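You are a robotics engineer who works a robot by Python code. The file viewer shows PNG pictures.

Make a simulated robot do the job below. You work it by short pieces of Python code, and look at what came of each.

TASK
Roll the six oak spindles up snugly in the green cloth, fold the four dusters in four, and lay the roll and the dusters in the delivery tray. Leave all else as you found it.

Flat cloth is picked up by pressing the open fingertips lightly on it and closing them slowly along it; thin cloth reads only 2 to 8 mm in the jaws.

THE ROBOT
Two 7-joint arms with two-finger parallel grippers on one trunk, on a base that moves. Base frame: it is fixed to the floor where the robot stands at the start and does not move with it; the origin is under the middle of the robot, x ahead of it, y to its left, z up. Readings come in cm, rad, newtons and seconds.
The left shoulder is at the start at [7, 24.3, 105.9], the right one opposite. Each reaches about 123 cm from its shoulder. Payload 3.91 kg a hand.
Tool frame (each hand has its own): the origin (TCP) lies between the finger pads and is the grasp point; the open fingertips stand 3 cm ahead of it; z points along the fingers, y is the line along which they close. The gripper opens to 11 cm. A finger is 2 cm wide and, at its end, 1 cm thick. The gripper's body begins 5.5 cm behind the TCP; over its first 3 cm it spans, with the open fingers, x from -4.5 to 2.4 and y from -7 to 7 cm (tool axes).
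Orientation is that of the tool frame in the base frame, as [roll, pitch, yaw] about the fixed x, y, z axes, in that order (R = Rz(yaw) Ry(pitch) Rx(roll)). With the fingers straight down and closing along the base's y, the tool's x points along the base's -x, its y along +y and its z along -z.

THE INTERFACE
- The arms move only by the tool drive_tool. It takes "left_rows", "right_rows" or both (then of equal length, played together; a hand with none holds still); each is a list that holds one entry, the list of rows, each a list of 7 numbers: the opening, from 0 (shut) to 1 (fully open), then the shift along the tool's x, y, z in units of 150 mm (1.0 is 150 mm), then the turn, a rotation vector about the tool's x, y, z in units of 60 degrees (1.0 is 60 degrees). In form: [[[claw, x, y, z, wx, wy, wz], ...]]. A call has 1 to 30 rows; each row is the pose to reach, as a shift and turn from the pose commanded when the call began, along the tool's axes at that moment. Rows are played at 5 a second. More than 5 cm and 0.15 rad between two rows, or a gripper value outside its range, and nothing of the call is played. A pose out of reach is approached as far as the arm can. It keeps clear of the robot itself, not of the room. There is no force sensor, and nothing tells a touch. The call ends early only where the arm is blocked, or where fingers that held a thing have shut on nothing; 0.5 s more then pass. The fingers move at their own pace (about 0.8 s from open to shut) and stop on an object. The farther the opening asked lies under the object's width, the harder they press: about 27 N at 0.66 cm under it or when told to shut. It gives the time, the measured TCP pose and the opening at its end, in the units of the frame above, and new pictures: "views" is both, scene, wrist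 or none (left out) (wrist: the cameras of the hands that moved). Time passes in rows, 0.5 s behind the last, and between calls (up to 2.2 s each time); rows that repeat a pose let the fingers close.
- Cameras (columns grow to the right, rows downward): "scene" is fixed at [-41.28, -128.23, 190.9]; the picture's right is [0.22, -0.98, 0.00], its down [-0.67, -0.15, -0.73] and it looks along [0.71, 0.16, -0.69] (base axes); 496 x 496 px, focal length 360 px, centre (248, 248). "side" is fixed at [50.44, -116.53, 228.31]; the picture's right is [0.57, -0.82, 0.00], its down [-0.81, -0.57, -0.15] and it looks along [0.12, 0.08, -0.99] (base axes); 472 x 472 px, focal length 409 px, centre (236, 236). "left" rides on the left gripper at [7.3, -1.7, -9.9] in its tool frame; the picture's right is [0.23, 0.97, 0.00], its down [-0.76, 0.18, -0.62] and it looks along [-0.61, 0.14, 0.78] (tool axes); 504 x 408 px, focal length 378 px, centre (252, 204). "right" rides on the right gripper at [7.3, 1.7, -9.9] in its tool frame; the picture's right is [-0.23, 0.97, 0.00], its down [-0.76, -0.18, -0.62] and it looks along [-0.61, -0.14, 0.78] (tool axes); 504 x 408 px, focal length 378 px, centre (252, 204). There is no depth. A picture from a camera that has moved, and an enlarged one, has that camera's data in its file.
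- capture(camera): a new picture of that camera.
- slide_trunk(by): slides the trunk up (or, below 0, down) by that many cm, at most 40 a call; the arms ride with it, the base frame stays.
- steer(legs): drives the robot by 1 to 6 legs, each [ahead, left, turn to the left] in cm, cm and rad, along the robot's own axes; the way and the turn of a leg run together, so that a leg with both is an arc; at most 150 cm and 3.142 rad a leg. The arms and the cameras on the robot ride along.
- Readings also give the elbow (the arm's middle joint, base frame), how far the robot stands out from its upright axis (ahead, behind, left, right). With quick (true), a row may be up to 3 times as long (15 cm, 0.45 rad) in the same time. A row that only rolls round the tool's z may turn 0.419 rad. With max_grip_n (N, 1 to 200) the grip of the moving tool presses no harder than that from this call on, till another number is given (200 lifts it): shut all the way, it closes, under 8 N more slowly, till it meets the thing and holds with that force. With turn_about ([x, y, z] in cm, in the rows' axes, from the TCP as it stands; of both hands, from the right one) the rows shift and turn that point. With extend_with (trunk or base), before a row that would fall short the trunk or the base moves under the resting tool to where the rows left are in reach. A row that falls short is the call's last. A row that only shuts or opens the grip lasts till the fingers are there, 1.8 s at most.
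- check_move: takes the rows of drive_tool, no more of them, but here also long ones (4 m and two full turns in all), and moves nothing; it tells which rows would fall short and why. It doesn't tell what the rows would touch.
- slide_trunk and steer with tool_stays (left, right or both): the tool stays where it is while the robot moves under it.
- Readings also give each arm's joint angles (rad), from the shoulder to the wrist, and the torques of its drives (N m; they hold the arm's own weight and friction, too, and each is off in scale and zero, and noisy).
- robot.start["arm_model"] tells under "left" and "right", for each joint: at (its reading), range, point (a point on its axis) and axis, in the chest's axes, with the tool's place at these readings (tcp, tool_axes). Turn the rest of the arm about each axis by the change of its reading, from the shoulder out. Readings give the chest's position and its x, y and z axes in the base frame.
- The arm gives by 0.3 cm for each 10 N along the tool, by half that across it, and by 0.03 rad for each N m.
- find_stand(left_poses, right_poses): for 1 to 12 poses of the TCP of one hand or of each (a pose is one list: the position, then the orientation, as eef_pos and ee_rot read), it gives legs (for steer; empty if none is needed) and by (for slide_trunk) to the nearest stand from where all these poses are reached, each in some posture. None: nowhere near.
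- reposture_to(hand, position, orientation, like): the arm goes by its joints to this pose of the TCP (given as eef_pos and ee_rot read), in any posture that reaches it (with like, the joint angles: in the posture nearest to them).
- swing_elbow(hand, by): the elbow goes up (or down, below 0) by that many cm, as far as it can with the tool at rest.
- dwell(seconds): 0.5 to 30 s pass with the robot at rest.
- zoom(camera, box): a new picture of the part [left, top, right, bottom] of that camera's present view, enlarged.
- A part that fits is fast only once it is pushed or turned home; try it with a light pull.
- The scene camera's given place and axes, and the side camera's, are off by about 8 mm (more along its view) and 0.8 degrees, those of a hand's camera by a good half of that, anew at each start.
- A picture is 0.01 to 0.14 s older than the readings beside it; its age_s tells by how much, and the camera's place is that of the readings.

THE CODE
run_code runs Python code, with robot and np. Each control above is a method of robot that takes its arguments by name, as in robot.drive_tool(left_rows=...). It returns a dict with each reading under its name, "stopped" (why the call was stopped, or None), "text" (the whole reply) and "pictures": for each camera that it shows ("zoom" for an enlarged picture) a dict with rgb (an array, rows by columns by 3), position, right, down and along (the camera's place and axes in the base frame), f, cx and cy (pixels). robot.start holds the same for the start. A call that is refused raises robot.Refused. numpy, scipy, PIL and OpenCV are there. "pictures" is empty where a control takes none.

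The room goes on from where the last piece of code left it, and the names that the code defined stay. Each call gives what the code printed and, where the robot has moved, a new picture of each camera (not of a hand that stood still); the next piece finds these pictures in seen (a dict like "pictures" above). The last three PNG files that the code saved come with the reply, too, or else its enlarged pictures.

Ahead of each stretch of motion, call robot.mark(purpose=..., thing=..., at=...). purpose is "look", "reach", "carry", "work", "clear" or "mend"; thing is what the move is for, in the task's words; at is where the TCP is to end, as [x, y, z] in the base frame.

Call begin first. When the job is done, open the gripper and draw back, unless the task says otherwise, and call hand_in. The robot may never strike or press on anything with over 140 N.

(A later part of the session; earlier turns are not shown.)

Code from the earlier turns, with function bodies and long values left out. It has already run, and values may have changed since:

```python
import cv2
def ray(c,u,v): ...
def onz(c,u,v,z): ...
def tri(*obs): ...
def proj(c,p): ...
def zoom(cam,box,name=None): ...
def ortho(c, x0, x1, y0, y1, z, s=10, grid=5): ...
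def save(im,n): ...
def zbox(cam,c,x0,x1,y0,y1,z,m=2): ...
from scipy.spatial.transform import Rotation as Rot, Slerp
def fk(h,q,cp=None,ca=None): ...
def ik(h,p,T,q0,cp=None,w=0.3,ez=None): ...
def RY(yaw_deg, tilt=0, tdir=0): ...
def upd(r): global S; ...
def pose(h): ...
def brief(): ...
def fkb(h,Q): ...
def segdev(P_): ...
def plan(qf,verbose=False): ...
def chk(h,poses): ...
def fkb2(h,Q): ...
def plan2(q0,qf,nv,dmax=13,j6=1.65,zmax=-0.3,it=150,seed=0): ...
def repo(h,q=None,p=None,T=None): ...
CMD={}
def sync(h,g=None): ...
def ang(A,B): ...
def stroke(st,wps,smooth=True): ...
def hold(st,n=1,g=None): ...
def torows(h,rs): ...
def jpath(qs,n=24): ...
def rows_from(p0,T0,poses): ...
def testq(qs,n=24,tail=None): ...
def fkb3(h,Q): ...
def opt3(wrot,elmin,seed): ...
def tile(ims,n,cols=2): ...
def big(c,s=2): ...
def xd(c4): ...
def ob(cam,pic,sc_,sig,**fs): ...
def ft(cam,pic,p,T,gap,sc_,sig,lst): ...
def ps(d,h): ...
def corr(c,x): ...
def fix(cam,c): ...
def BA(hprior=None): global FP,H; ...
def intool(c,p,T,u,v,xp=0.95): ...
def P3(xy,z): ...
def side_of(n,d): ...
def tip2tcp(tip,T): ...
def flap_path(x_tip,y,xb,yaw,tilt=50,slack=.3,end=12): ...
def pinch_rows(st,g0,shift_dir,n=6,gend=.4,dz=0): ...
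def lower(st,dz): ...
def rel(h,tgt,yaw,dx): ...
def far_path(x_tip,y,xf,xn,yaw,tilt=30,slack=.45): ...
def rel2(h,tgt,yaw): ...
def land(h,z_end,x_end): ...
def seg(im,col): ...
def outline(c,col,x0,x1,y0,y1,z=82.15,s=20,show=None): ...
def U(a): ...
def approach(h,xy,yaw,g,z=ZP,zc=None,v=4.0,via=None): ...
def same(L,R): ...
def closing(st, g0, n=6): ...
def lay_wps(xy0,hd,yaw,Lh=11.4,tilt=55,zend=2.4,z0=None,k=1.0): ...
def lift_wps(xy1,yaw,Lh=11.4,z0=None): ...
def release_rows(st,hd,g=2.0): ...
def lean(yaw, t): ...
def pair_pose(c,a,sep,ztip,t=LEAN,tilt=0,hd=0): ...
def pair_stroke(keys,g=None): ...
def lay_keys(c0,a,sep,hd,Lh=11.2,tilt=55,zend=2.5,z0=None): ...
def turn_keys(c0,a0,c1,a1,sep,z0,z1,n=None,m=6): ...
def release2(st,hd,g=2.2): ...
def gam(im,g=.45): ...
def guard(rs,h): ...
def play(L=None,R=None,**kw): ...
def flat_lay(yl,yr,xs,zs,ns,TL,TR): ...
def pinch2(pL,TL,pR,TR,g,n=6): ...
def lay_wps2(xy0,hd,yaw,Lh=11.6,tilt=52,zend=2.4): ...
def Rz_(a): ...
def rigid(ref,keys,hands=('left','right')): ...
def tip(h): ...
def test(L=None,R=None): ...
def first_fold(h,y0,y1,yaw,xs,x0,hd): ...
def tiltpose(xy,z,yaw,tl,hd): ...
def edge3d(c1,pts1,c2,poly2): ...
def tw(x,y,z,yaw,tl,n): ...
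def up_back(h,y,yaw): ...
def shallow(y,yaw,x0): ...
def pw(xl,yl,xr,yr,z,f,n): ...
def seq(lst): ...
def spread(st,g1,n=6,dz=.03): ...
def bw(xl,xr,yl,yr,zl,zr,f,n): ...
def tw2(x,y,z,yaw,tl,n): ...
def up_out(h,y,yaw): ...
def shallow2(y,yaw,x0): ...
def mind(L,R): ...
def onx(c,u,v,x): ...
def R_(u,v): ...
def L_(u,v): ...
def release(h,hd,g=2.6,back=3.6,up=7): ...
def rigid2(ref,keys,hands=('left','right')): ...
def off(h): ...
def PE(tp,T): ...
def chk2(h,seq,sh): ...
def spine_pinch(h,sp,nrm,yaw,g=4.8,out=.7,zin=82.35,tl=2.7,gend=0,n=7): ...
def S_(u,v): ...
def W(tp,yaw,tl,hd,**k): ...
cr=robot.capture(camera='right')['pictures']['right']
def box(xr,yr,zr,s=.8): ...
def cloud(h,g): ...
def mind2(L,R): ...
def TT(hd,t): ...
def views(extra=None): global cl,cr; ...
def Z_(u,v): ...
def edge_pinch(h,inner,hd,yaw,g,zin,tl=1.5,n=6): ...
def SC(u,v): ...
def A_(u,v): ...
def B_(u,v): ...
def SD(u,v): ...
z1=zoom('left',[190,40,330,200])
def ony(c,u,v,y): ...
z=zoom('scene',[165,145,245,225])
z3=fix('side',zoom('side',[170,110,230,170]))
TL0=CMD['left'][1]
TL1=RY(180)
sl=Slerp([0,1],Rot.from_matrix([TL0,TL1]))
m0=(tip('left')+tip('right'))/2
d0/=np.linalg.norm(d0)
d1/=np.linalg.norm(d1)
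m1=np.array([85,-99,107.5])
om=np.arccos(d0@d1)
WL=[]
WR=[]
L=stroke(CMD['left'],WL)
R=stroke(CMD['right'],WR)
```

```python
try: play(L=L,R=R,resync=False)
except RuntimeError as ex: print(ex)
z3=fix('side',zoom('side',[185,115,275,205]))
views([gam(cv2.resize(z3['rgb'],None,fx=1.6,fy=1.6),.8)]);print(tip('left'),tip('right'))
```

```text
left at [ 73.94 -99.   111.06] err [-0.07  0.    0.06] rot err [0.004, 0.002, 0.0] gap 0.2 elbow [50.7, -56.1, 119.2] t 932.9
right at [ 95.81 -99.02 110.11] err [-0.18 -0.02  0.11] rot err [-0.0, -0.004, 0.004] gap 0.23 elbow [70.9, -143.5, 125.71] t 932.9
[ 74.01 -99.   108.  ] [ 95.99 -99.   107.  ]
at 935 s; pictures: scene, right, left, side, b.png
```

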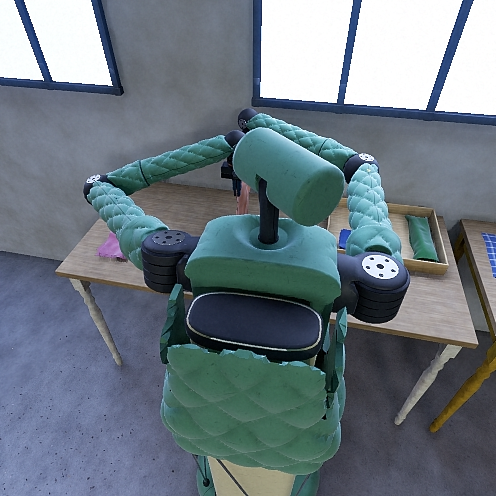

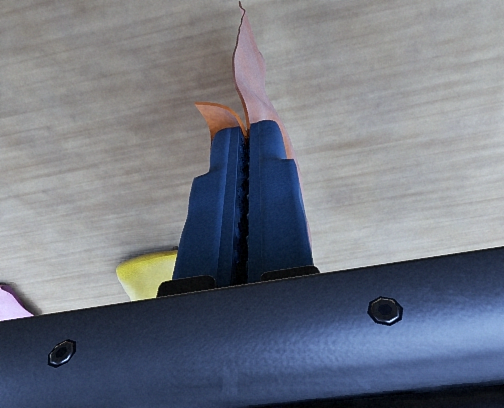

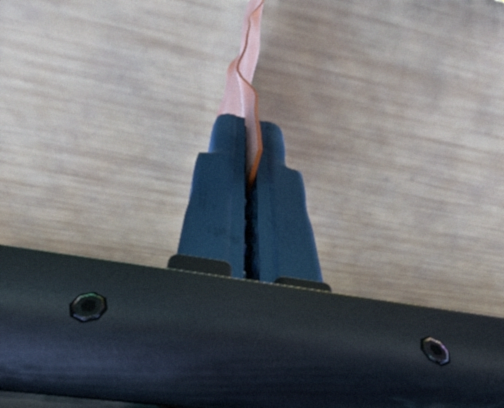

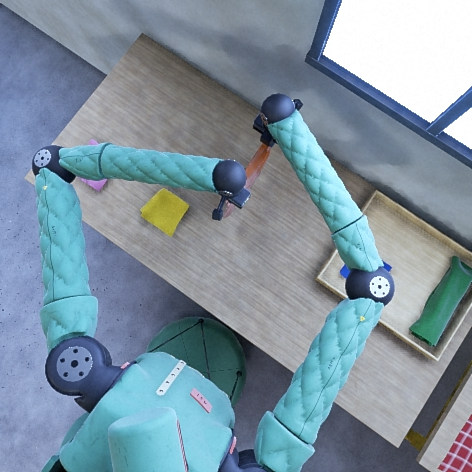

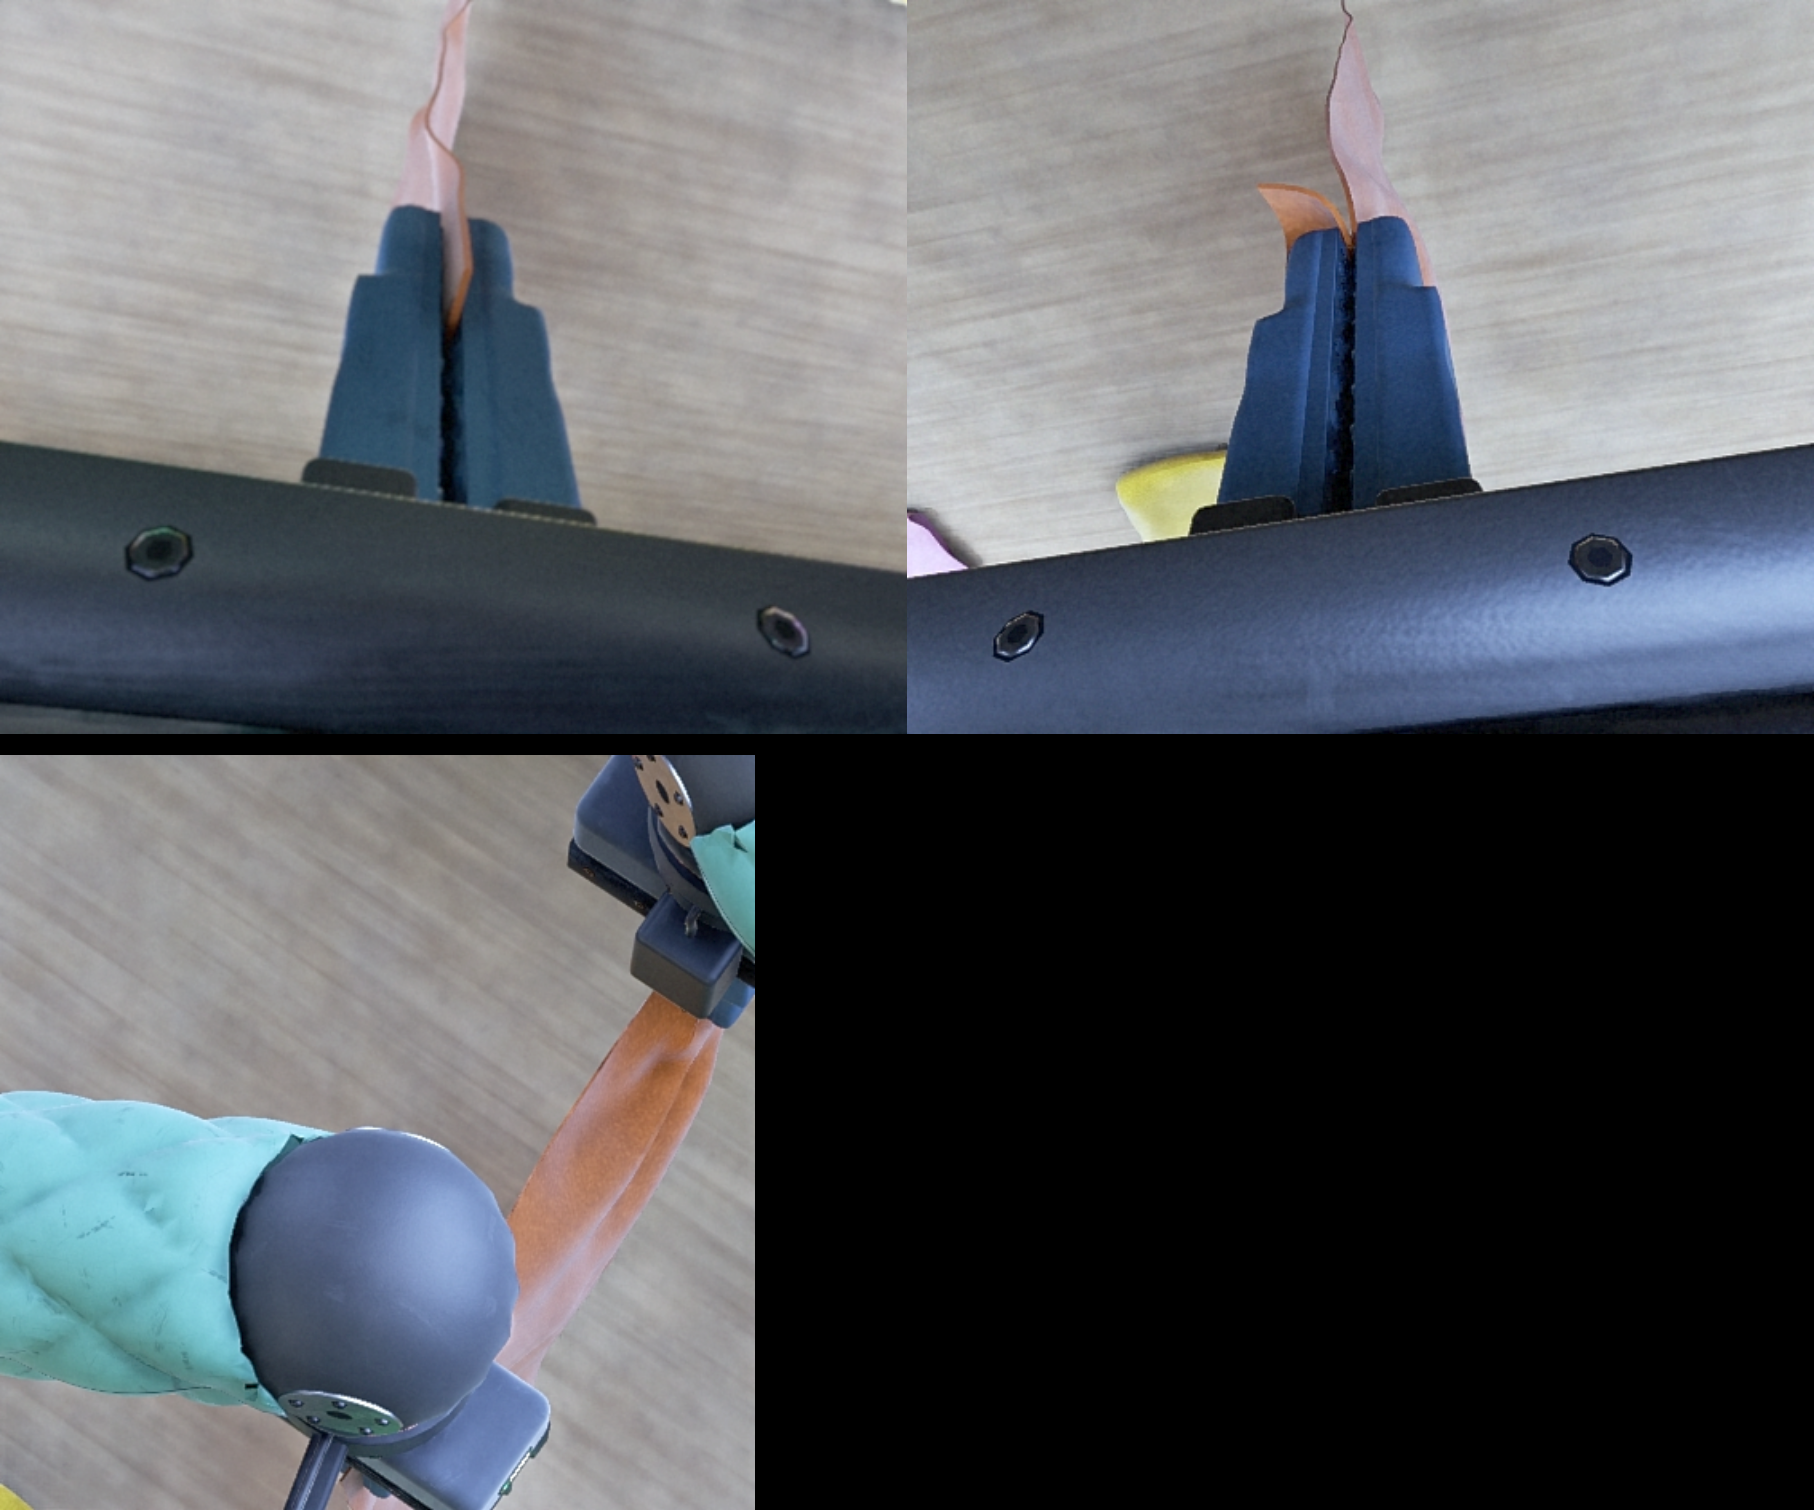

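```python
robot.mark(purpose='work',thing='orange duster',at=[96,-108.7,86.5])
K1=[(-100,104.4,0,2),(-103,102.7,-3,2),(-107,100.5,-6,2),(-112,96.7,-9,2.6),(-116.3,92.3,-8,2.6),(-118.6,89.6,-3,2.2),(-118.2,89.6,3,1.5),(-115.6,89.6,12,2.2),(-113.2,88.7,22,2.2)]
R=stroke(CMD['right'],[W([96,y,z],0,abs(t)*.7,90*np.sign(t) if t else 0,n=n) for y,z,t,n in K1])
L=stroke(CMD['left'],[W([74,y+max(0,t)*.02,z+1-max(0,t)*.004],180,abs(t),90*np.sign(t) if t else 0,n=n) for y,z,t,n in K1])
try: play(L=L,R=R,resync=False)
except RuntimeError as ex: print(ex)
z3=fix('side',zoom('side',[205,135,315,245]))
views([ortho(z3,68,104,-124,-96,82.2,26)]);print(tip('left'),tip('right'))
```

```text
left at [  74.   -111.66   92.46] err [ 0.   -0.02  0.07] rot err [0.003, -0.002, -0.0] gap 0.2 elbow [51.0, -59.8, 109.1] t 939.8
right at [  95.86 -112.46   91.64] err [-0.14 -0.06  0.05] rot err [-0.002, -0.003, -0.0] gap 0.23 elbow [69.9, -150.6, 118.2] t 939.8
[  74.   -112.76   89.61] [  96.  -113.2   88.7]
at 940 s; pictures: scene, right, left, side, b.png
```

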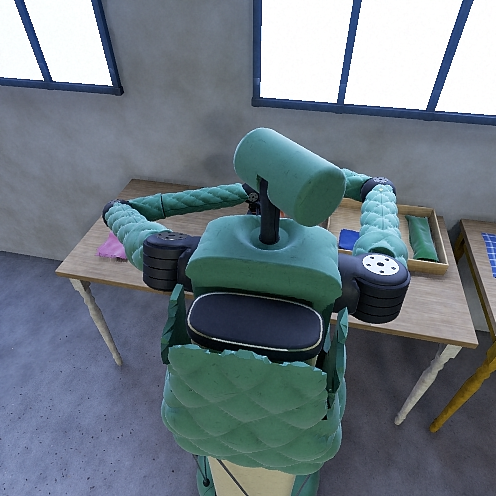

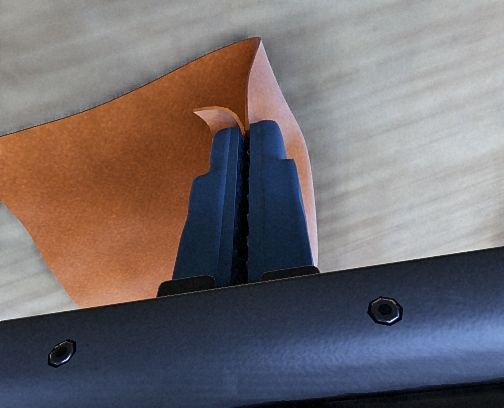

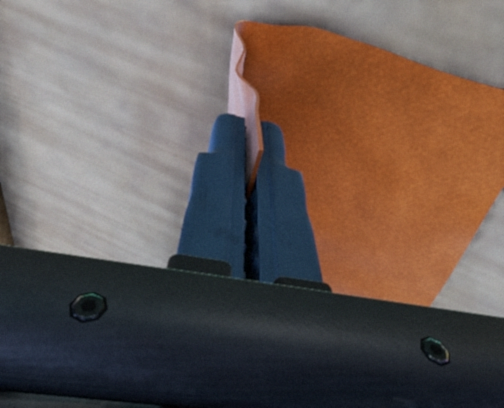

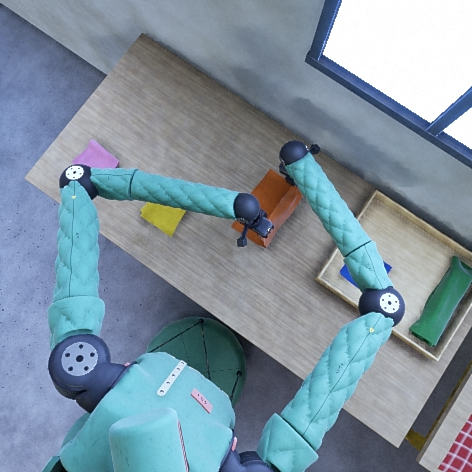

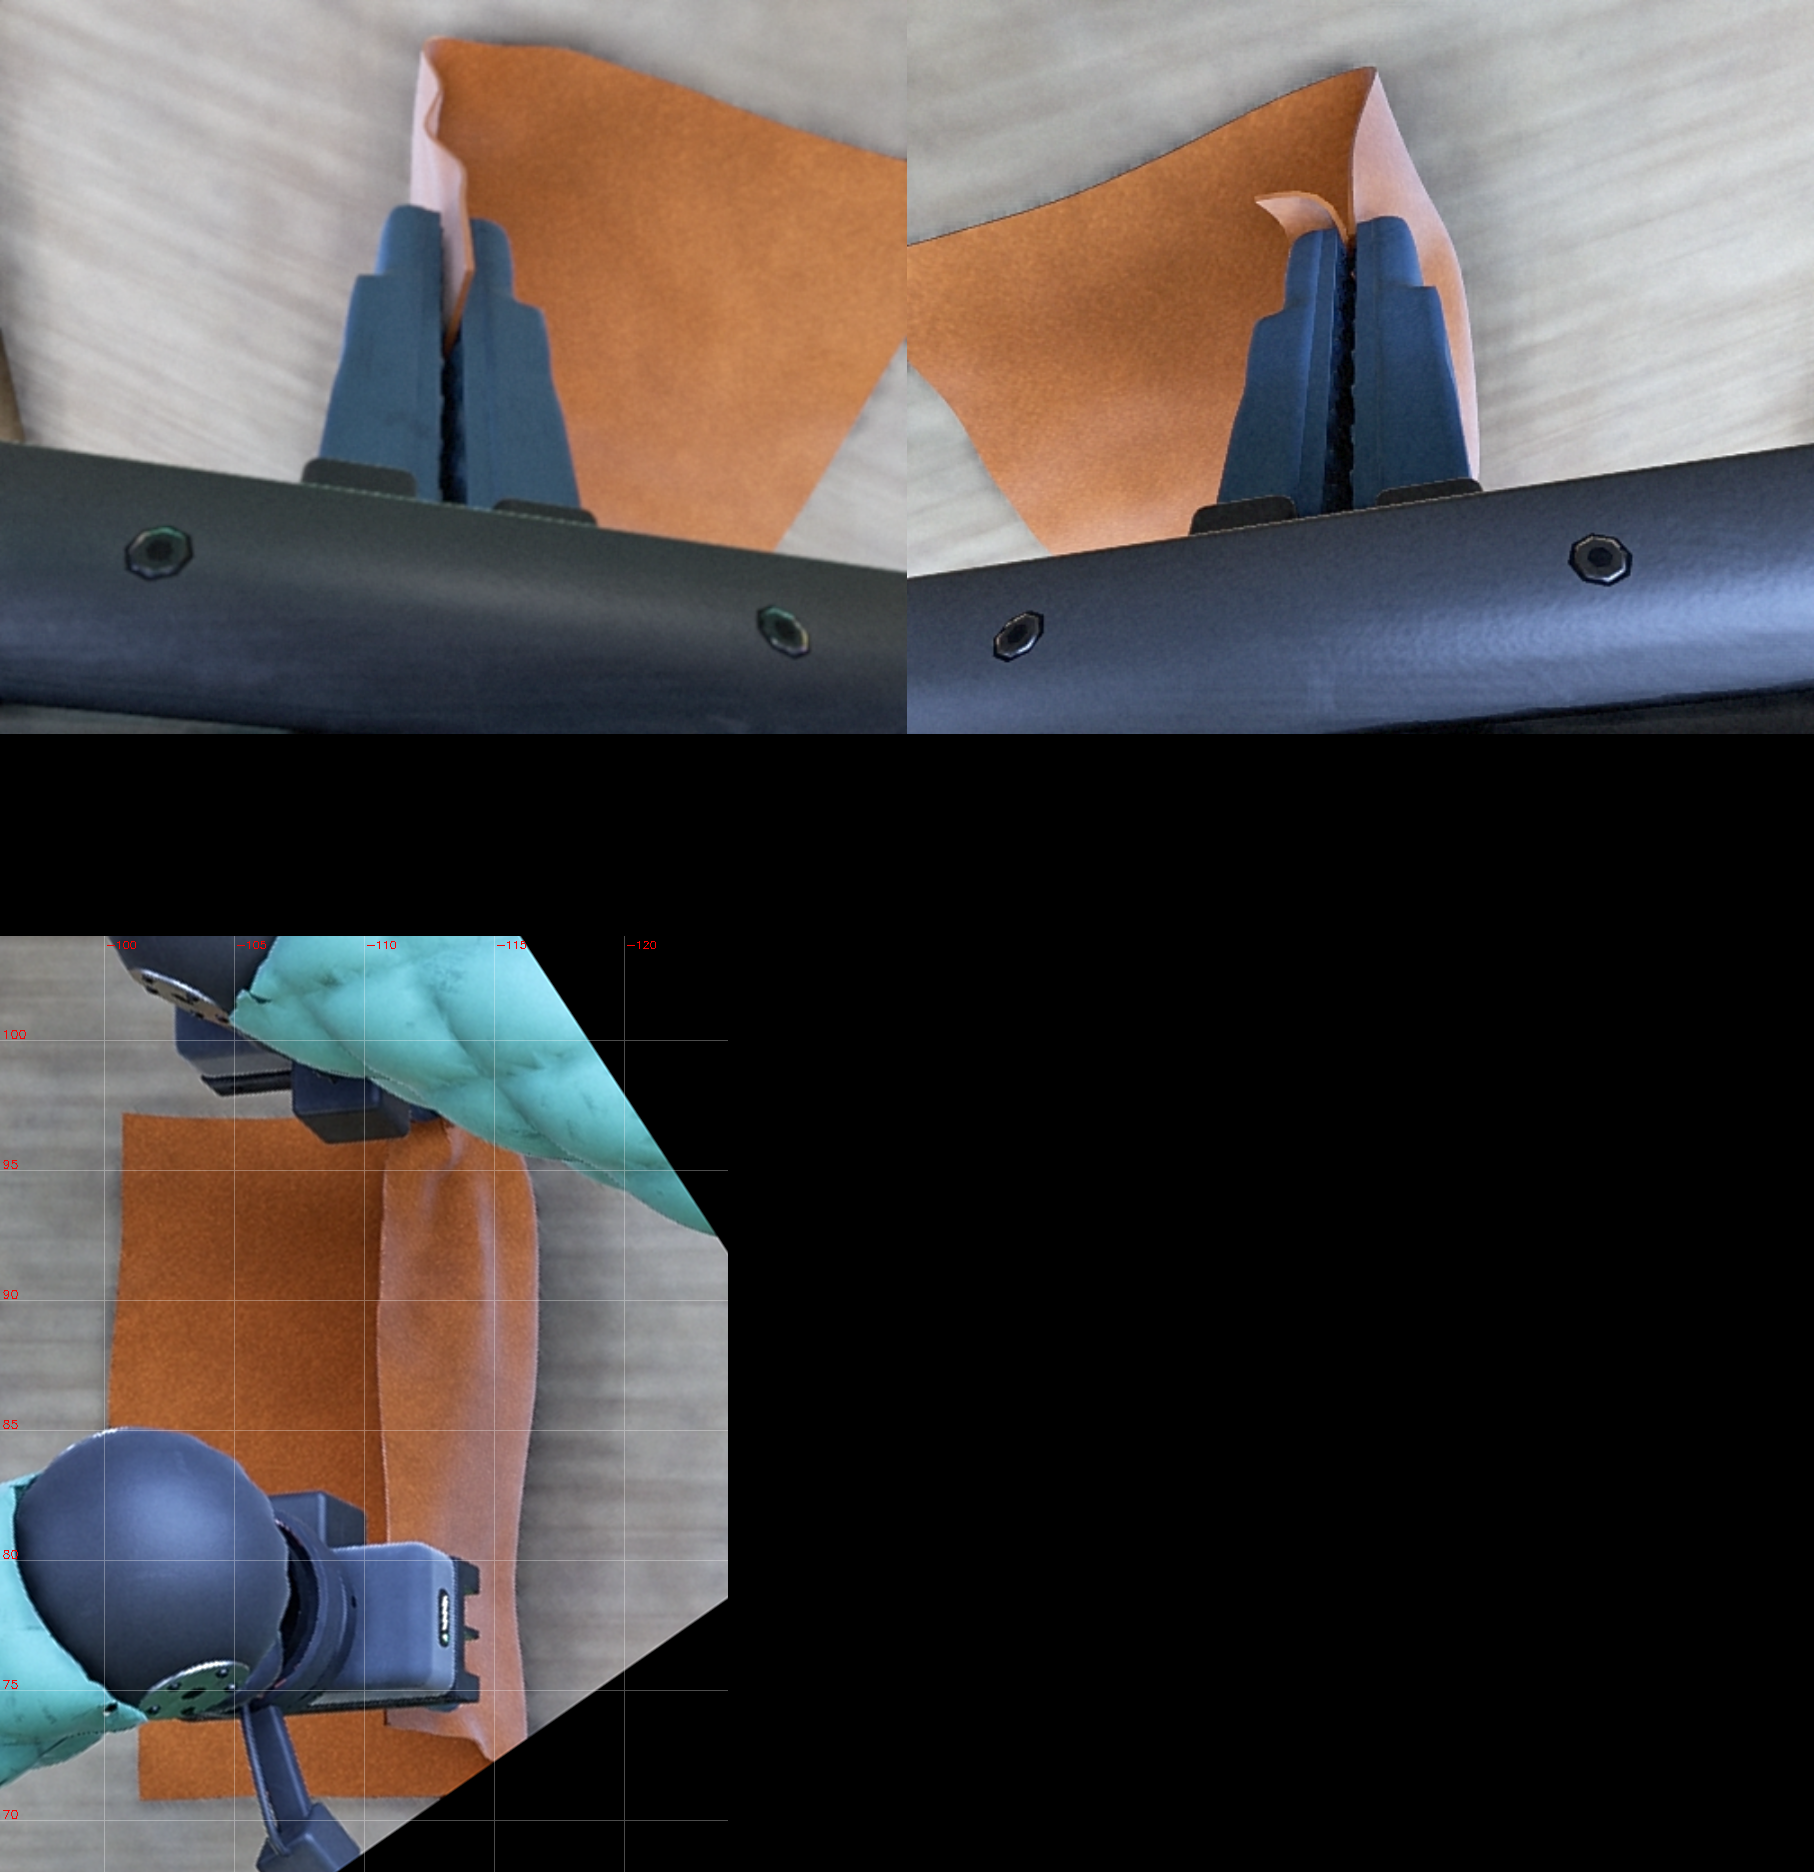

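```python
R=stroke(CMD['right'],[W([95.9,y,z],0,t,90,n=n) for y,z,t,n in((-110.6,88.8,21,2),(-107.8,87.1,28,2.2),(-106,85.2,34,2),(-105.4,84.2,38,1.6))])
L=stroke(CMD['left'],[W([73.6,y,z],180,t,90,n=n) for y,z,t,n in((-110.6,89.3,30,2),(-108,87.6,40,2.2),(-106.3,85.8,48,2),(-105.7,84.7,53,1.6))])
try: play(L=L,R=R,resync=False)
except RuntimeError as ex: print(ex)
z3=fix('side',zoom('side',[200,140,310,250]))
views([ortho(z3,68,104,-120,-92,82.5,26)])
```

```text
left at [  73.58 -103.26   86.57] err [-0.02  0.04  0.06] rot err [0.005, -0.003, 0.002] gap 0.2 elbow [38.3, -52.6, 105.1] t 942.4
right at [  95.82 -103.54   86.61] err [-0.08  0.01  0.05] rot err [0.002, -0.007, 0.0] gap 0.23 elbow [68.4, -132.6, 116.6] t 942.4
at 942 s; pictures: scene, right, left, side, b.png
```

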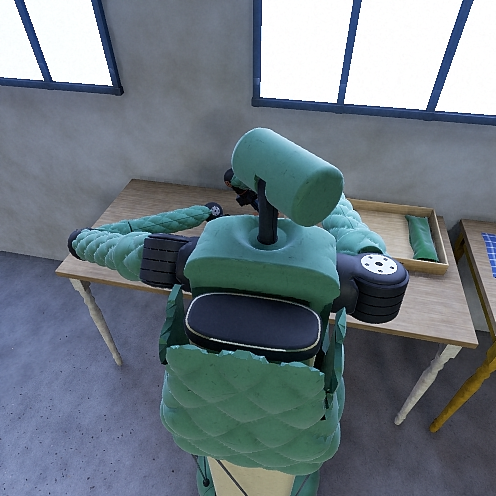

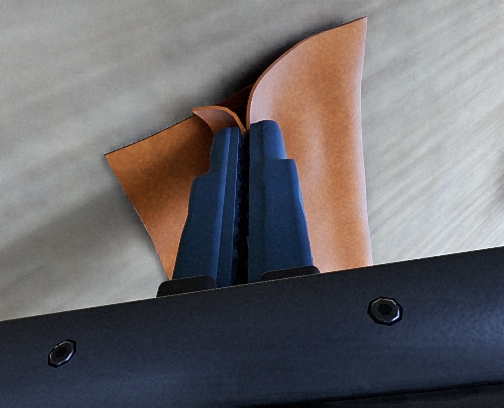

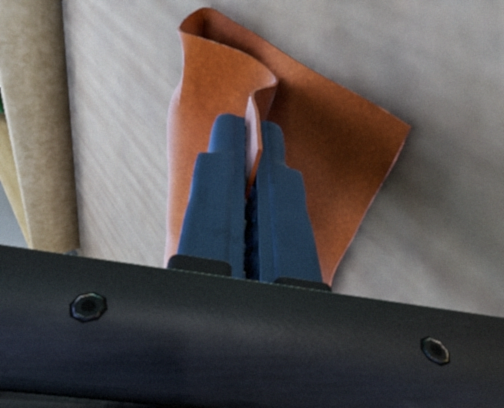

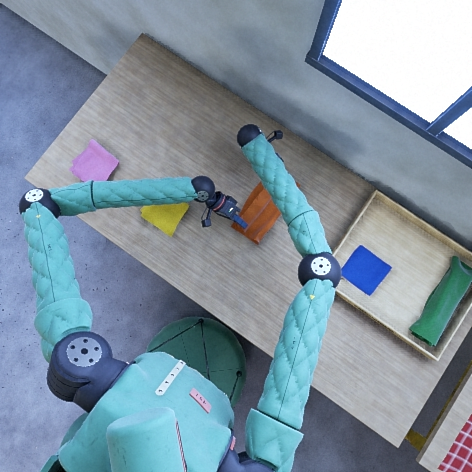

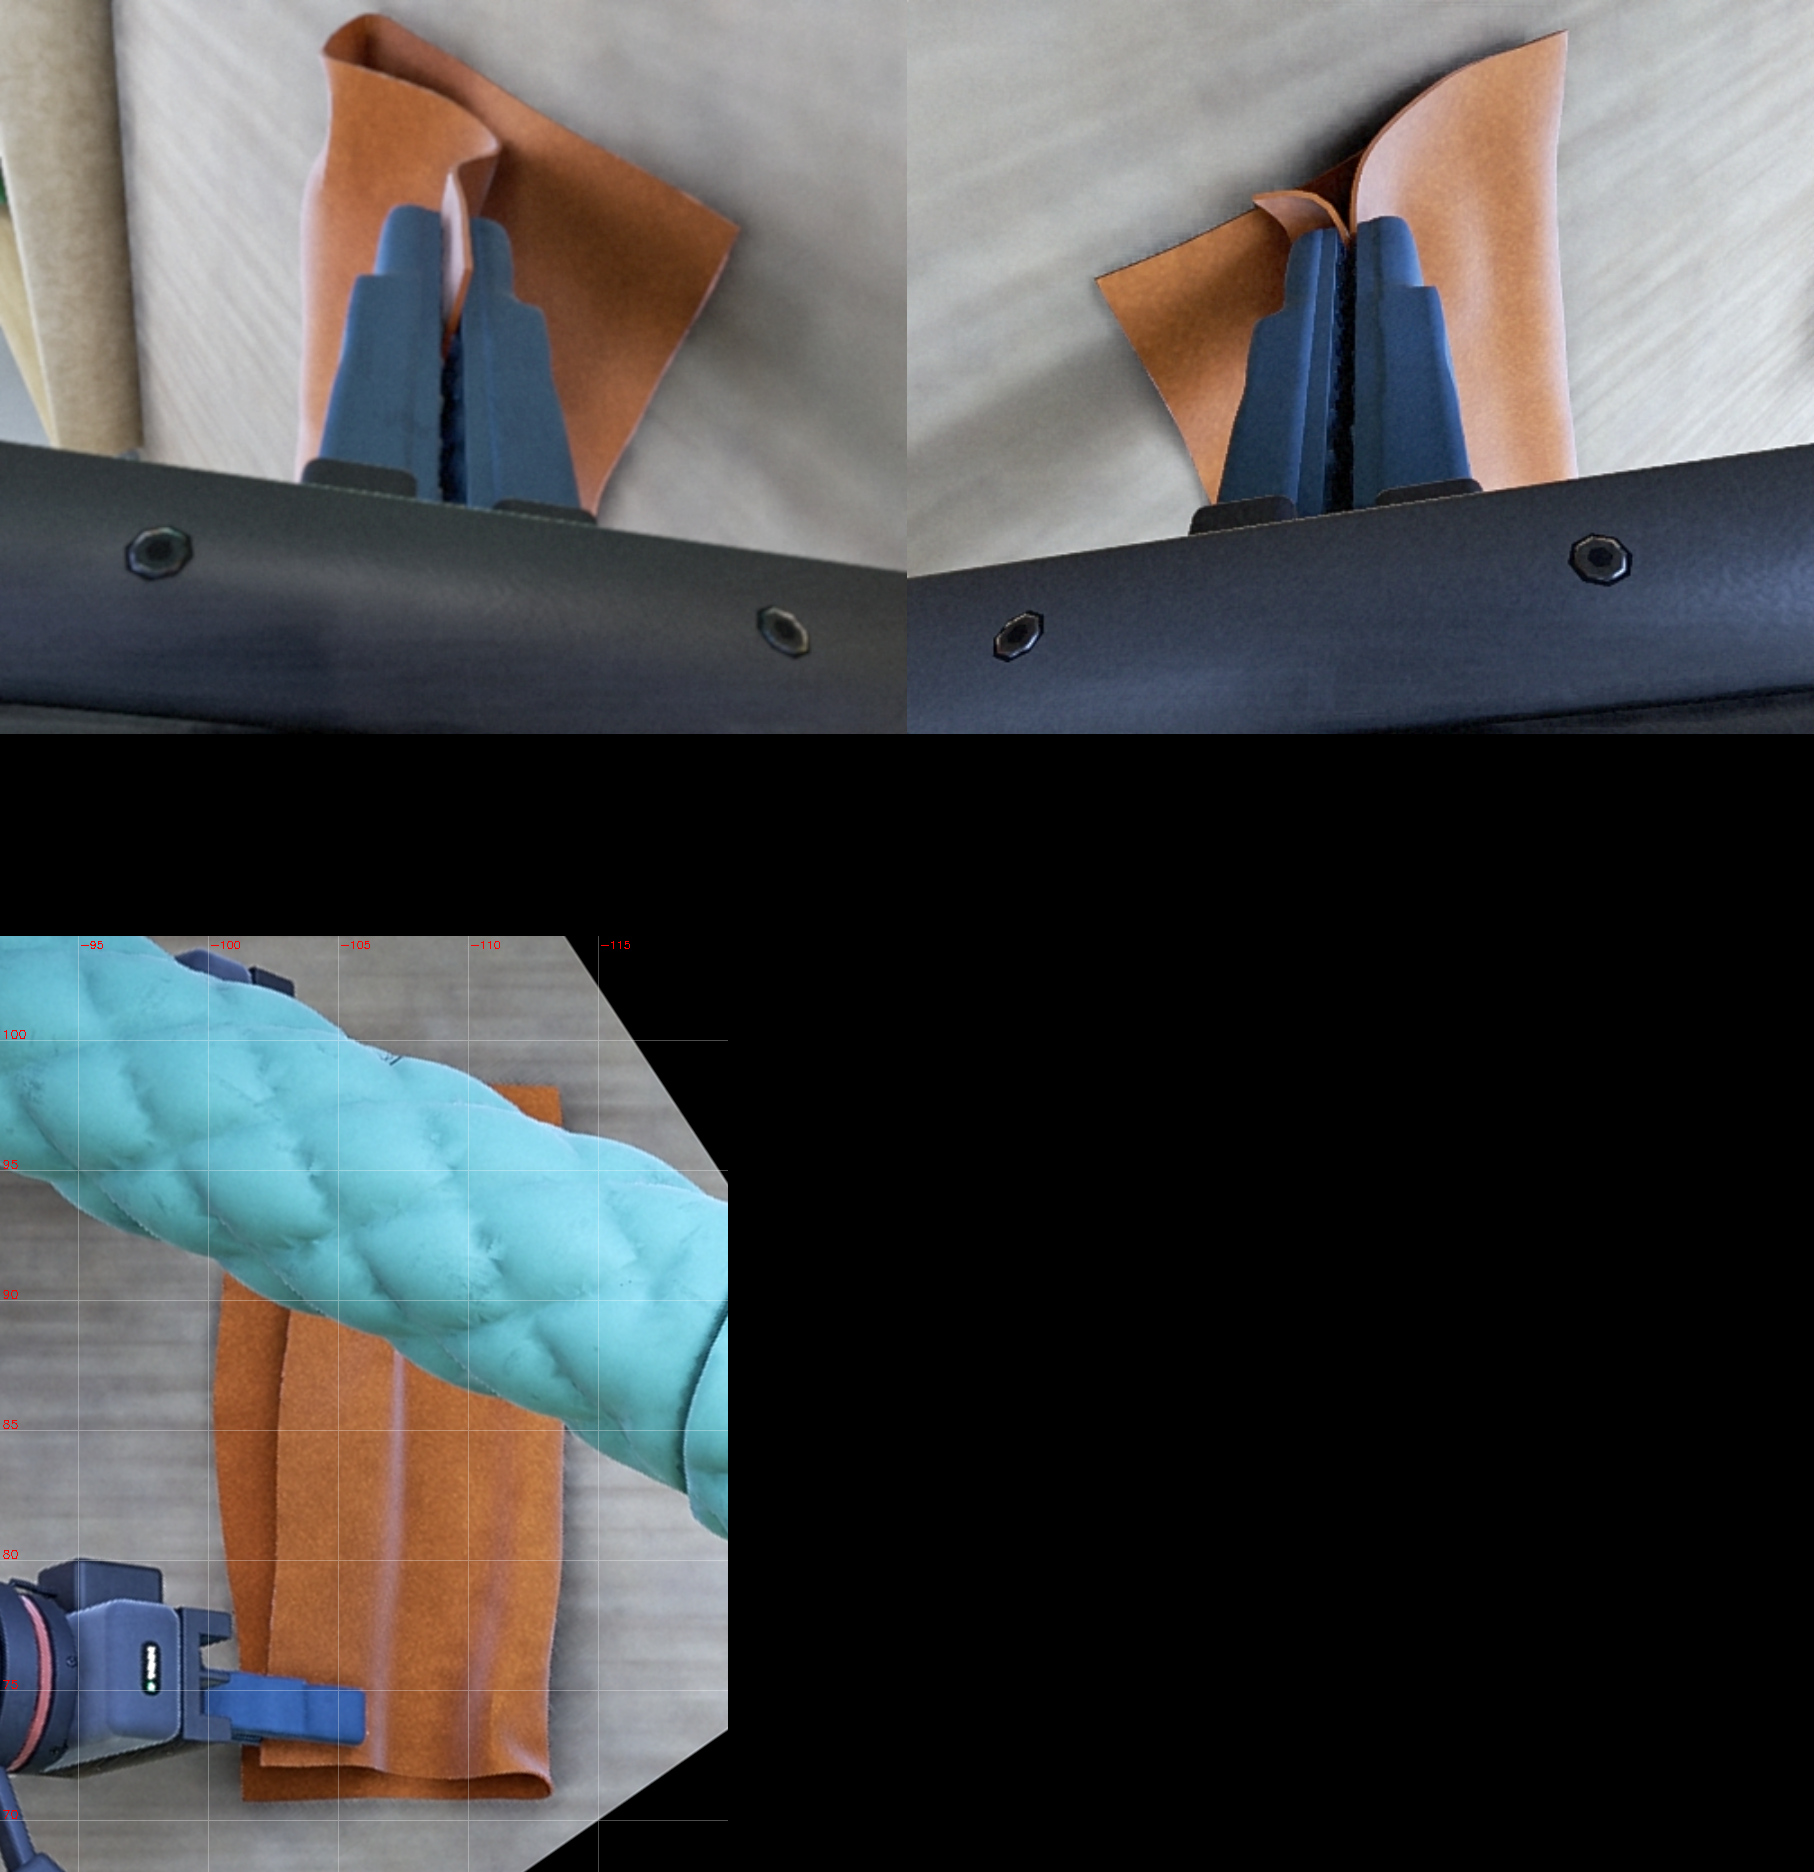

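```python
robot.mark(purpose='clear',thing='orange duster',at=[73.6,-98.5,94])
L=release('left',90,back=4.2,up=6);R=release('right',90,g=2.4,back=3.2,up=6)
L,R=same(L,R)
TL=lean(90,4);TR=lean(-90,7)
L+=stroke(L[-1],[dict(p=tip2tcp([77,-97,93],RY(150,25,90)),T=RY(150,25,90),g=4,n=6),dict(p=tip2tcp([84.3,-100.5,90],TL),T=TL,g=5.5,n=9)])
R+=stroke(R[-1],[dict(p=tip2tcp([95,-108,93],RY(-30,15,90)),T=RY(-30,15,90),g=3.5,n=6),dict(p=tip2tcp([84.3,-114,88],TR),T=TR,g=4.8,n=9)])
print(mind2(L,R));test(L,R)
```

```text
(4.52, 26, [-5.5, 3.5, -7.5], [-5.5, -3.5, -9.1])
left 29 rows; max step 1.96 0.123
right 29 rows; max step 1.96 0.123
every row is in reach
at 942 s; pictures: scene, side
```

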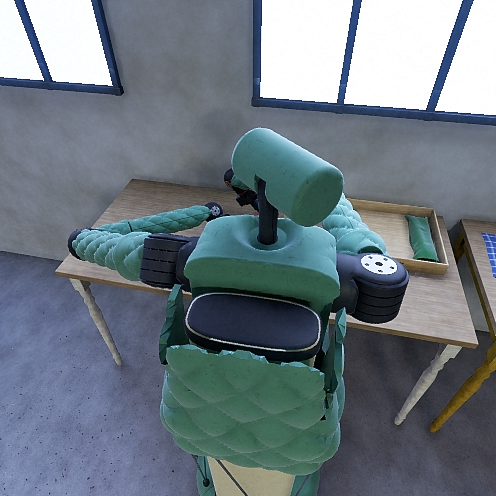

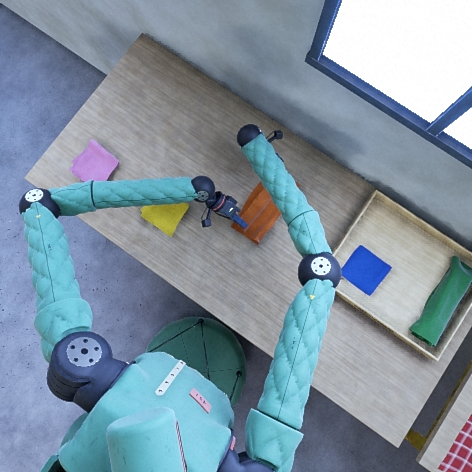

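```python
n1=len(L)-len(stroke(L[-1],[dict(n=15)]));print(n1)
try: play(L=L[:n1],R=R[:n1],resync=False)
except RuntimeError as ex: print(ex)
z3=fix('side',zoom('side',[200,140,310,250]))
views([ortho(z3,68,104,-120,-92,82.5,26)])
```

```text
12
left at [ 73.59 -98.16  93.99] err [-0.01 -0.01  0.07] rot err [0.003, -0.002, 0.002] gap 2.49 elbow [36.0, -49.5, 109.6] t 945.3
right at [ 95.84 -99.55  93.91] err [-0.06  0.01  0.09] rot err [-0.0, 0.002, 0.002] gap 2.26 elbow [68.2, -129.6, 120.3] t 945.3
at 945 s; pictures: scene, right, left, side, b.png
```

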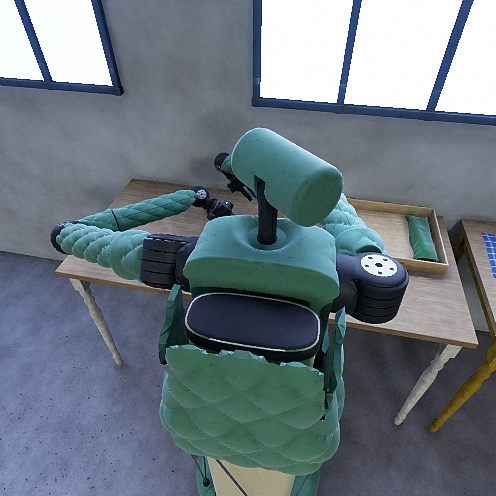

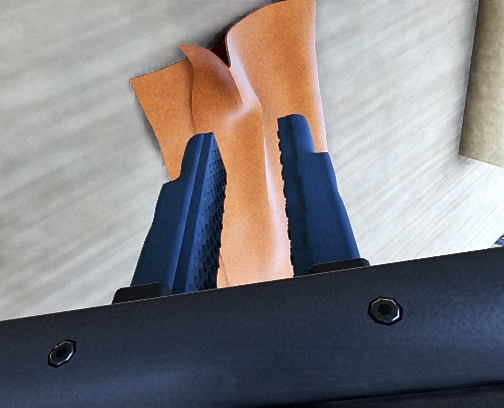

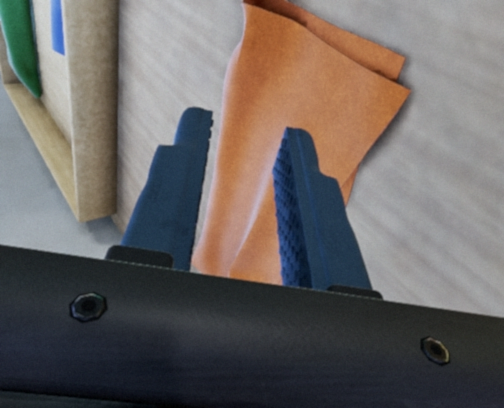

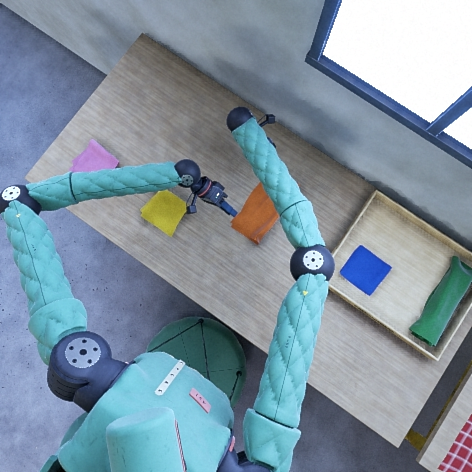

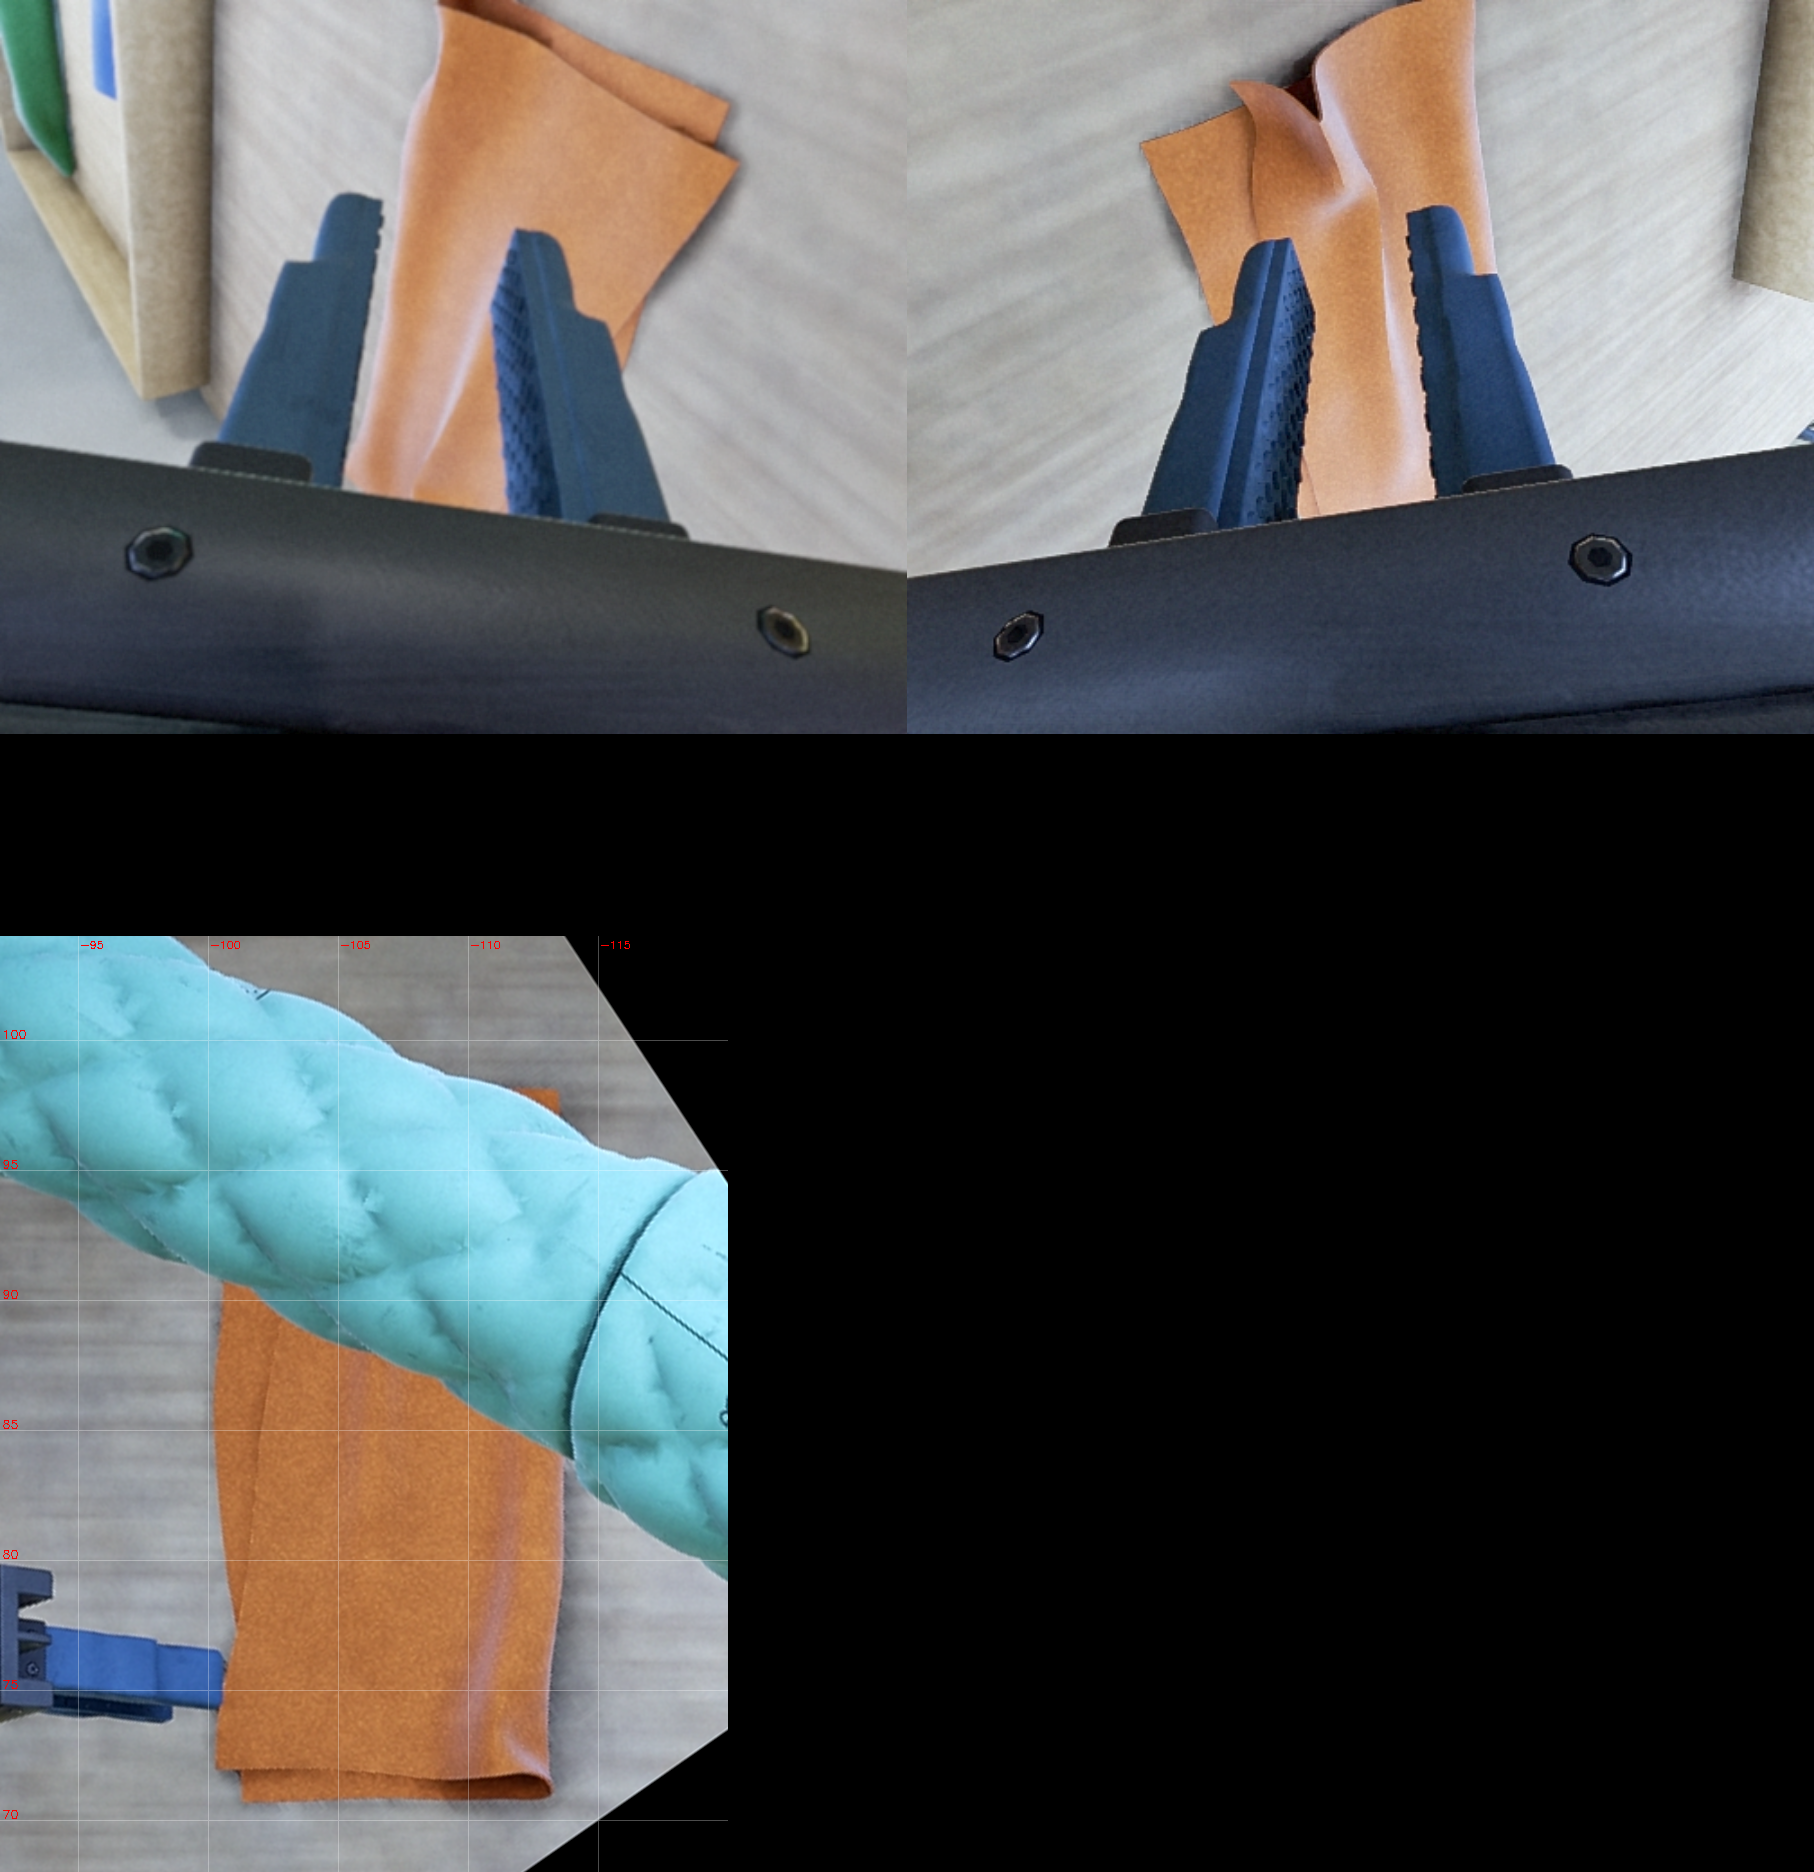

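```python
for nm,uv in(('corner',(1232,83)),('flap foot',(1280,88)),('apex',(1320,121)),('foot',(1316,60)),('low corner',(1140,145)),('low edge',(1240,110)),('edge',(1420,3))):
    print(nm,onz(cr,*R_(*uv),82.3).round(1),onx(cr,*R_(*uv),97.5).round(1))
print([onz(cr,*R_(*uv),82.5).round(1).tolist() for uv in((1250,130),(1252,200),(1258,240),(1305,480))])
z1=zoom('right',[110,0,290,160]);save(gam(cv2.resize(z1['rgb'],None,fx=2,fy=2),.9),'a.png')
```

```text
corner [  98.1 -104.2   82.3] [  97.5 -105.2   80.1]
flap foot [  97.3 -105.7   82.3] [  97.5 -105.4   82.9]
apex [  95.8 -106.9   82.3] [  97.5 -104.1   87. ]
foot [  97.7 -107.3   82.3] [  97.5 -107.7   81.7]
low corner [  97.5 -100.7   82.3] [  97.5 -100.7   82.3]
low edge [  97.2 -104.1   82.3] [  97.5 -103.7   83.2]
edge [  98.  -112.    82.3] [  97.5 -113.6   80.5]
[[96.6, -104.1, 82.5], [94.5, -103.4, 82.5], [93.1, -103.1, 82.5], [82.1, -101.4, 82.5]]
at 945 s; pictures: a.png
```

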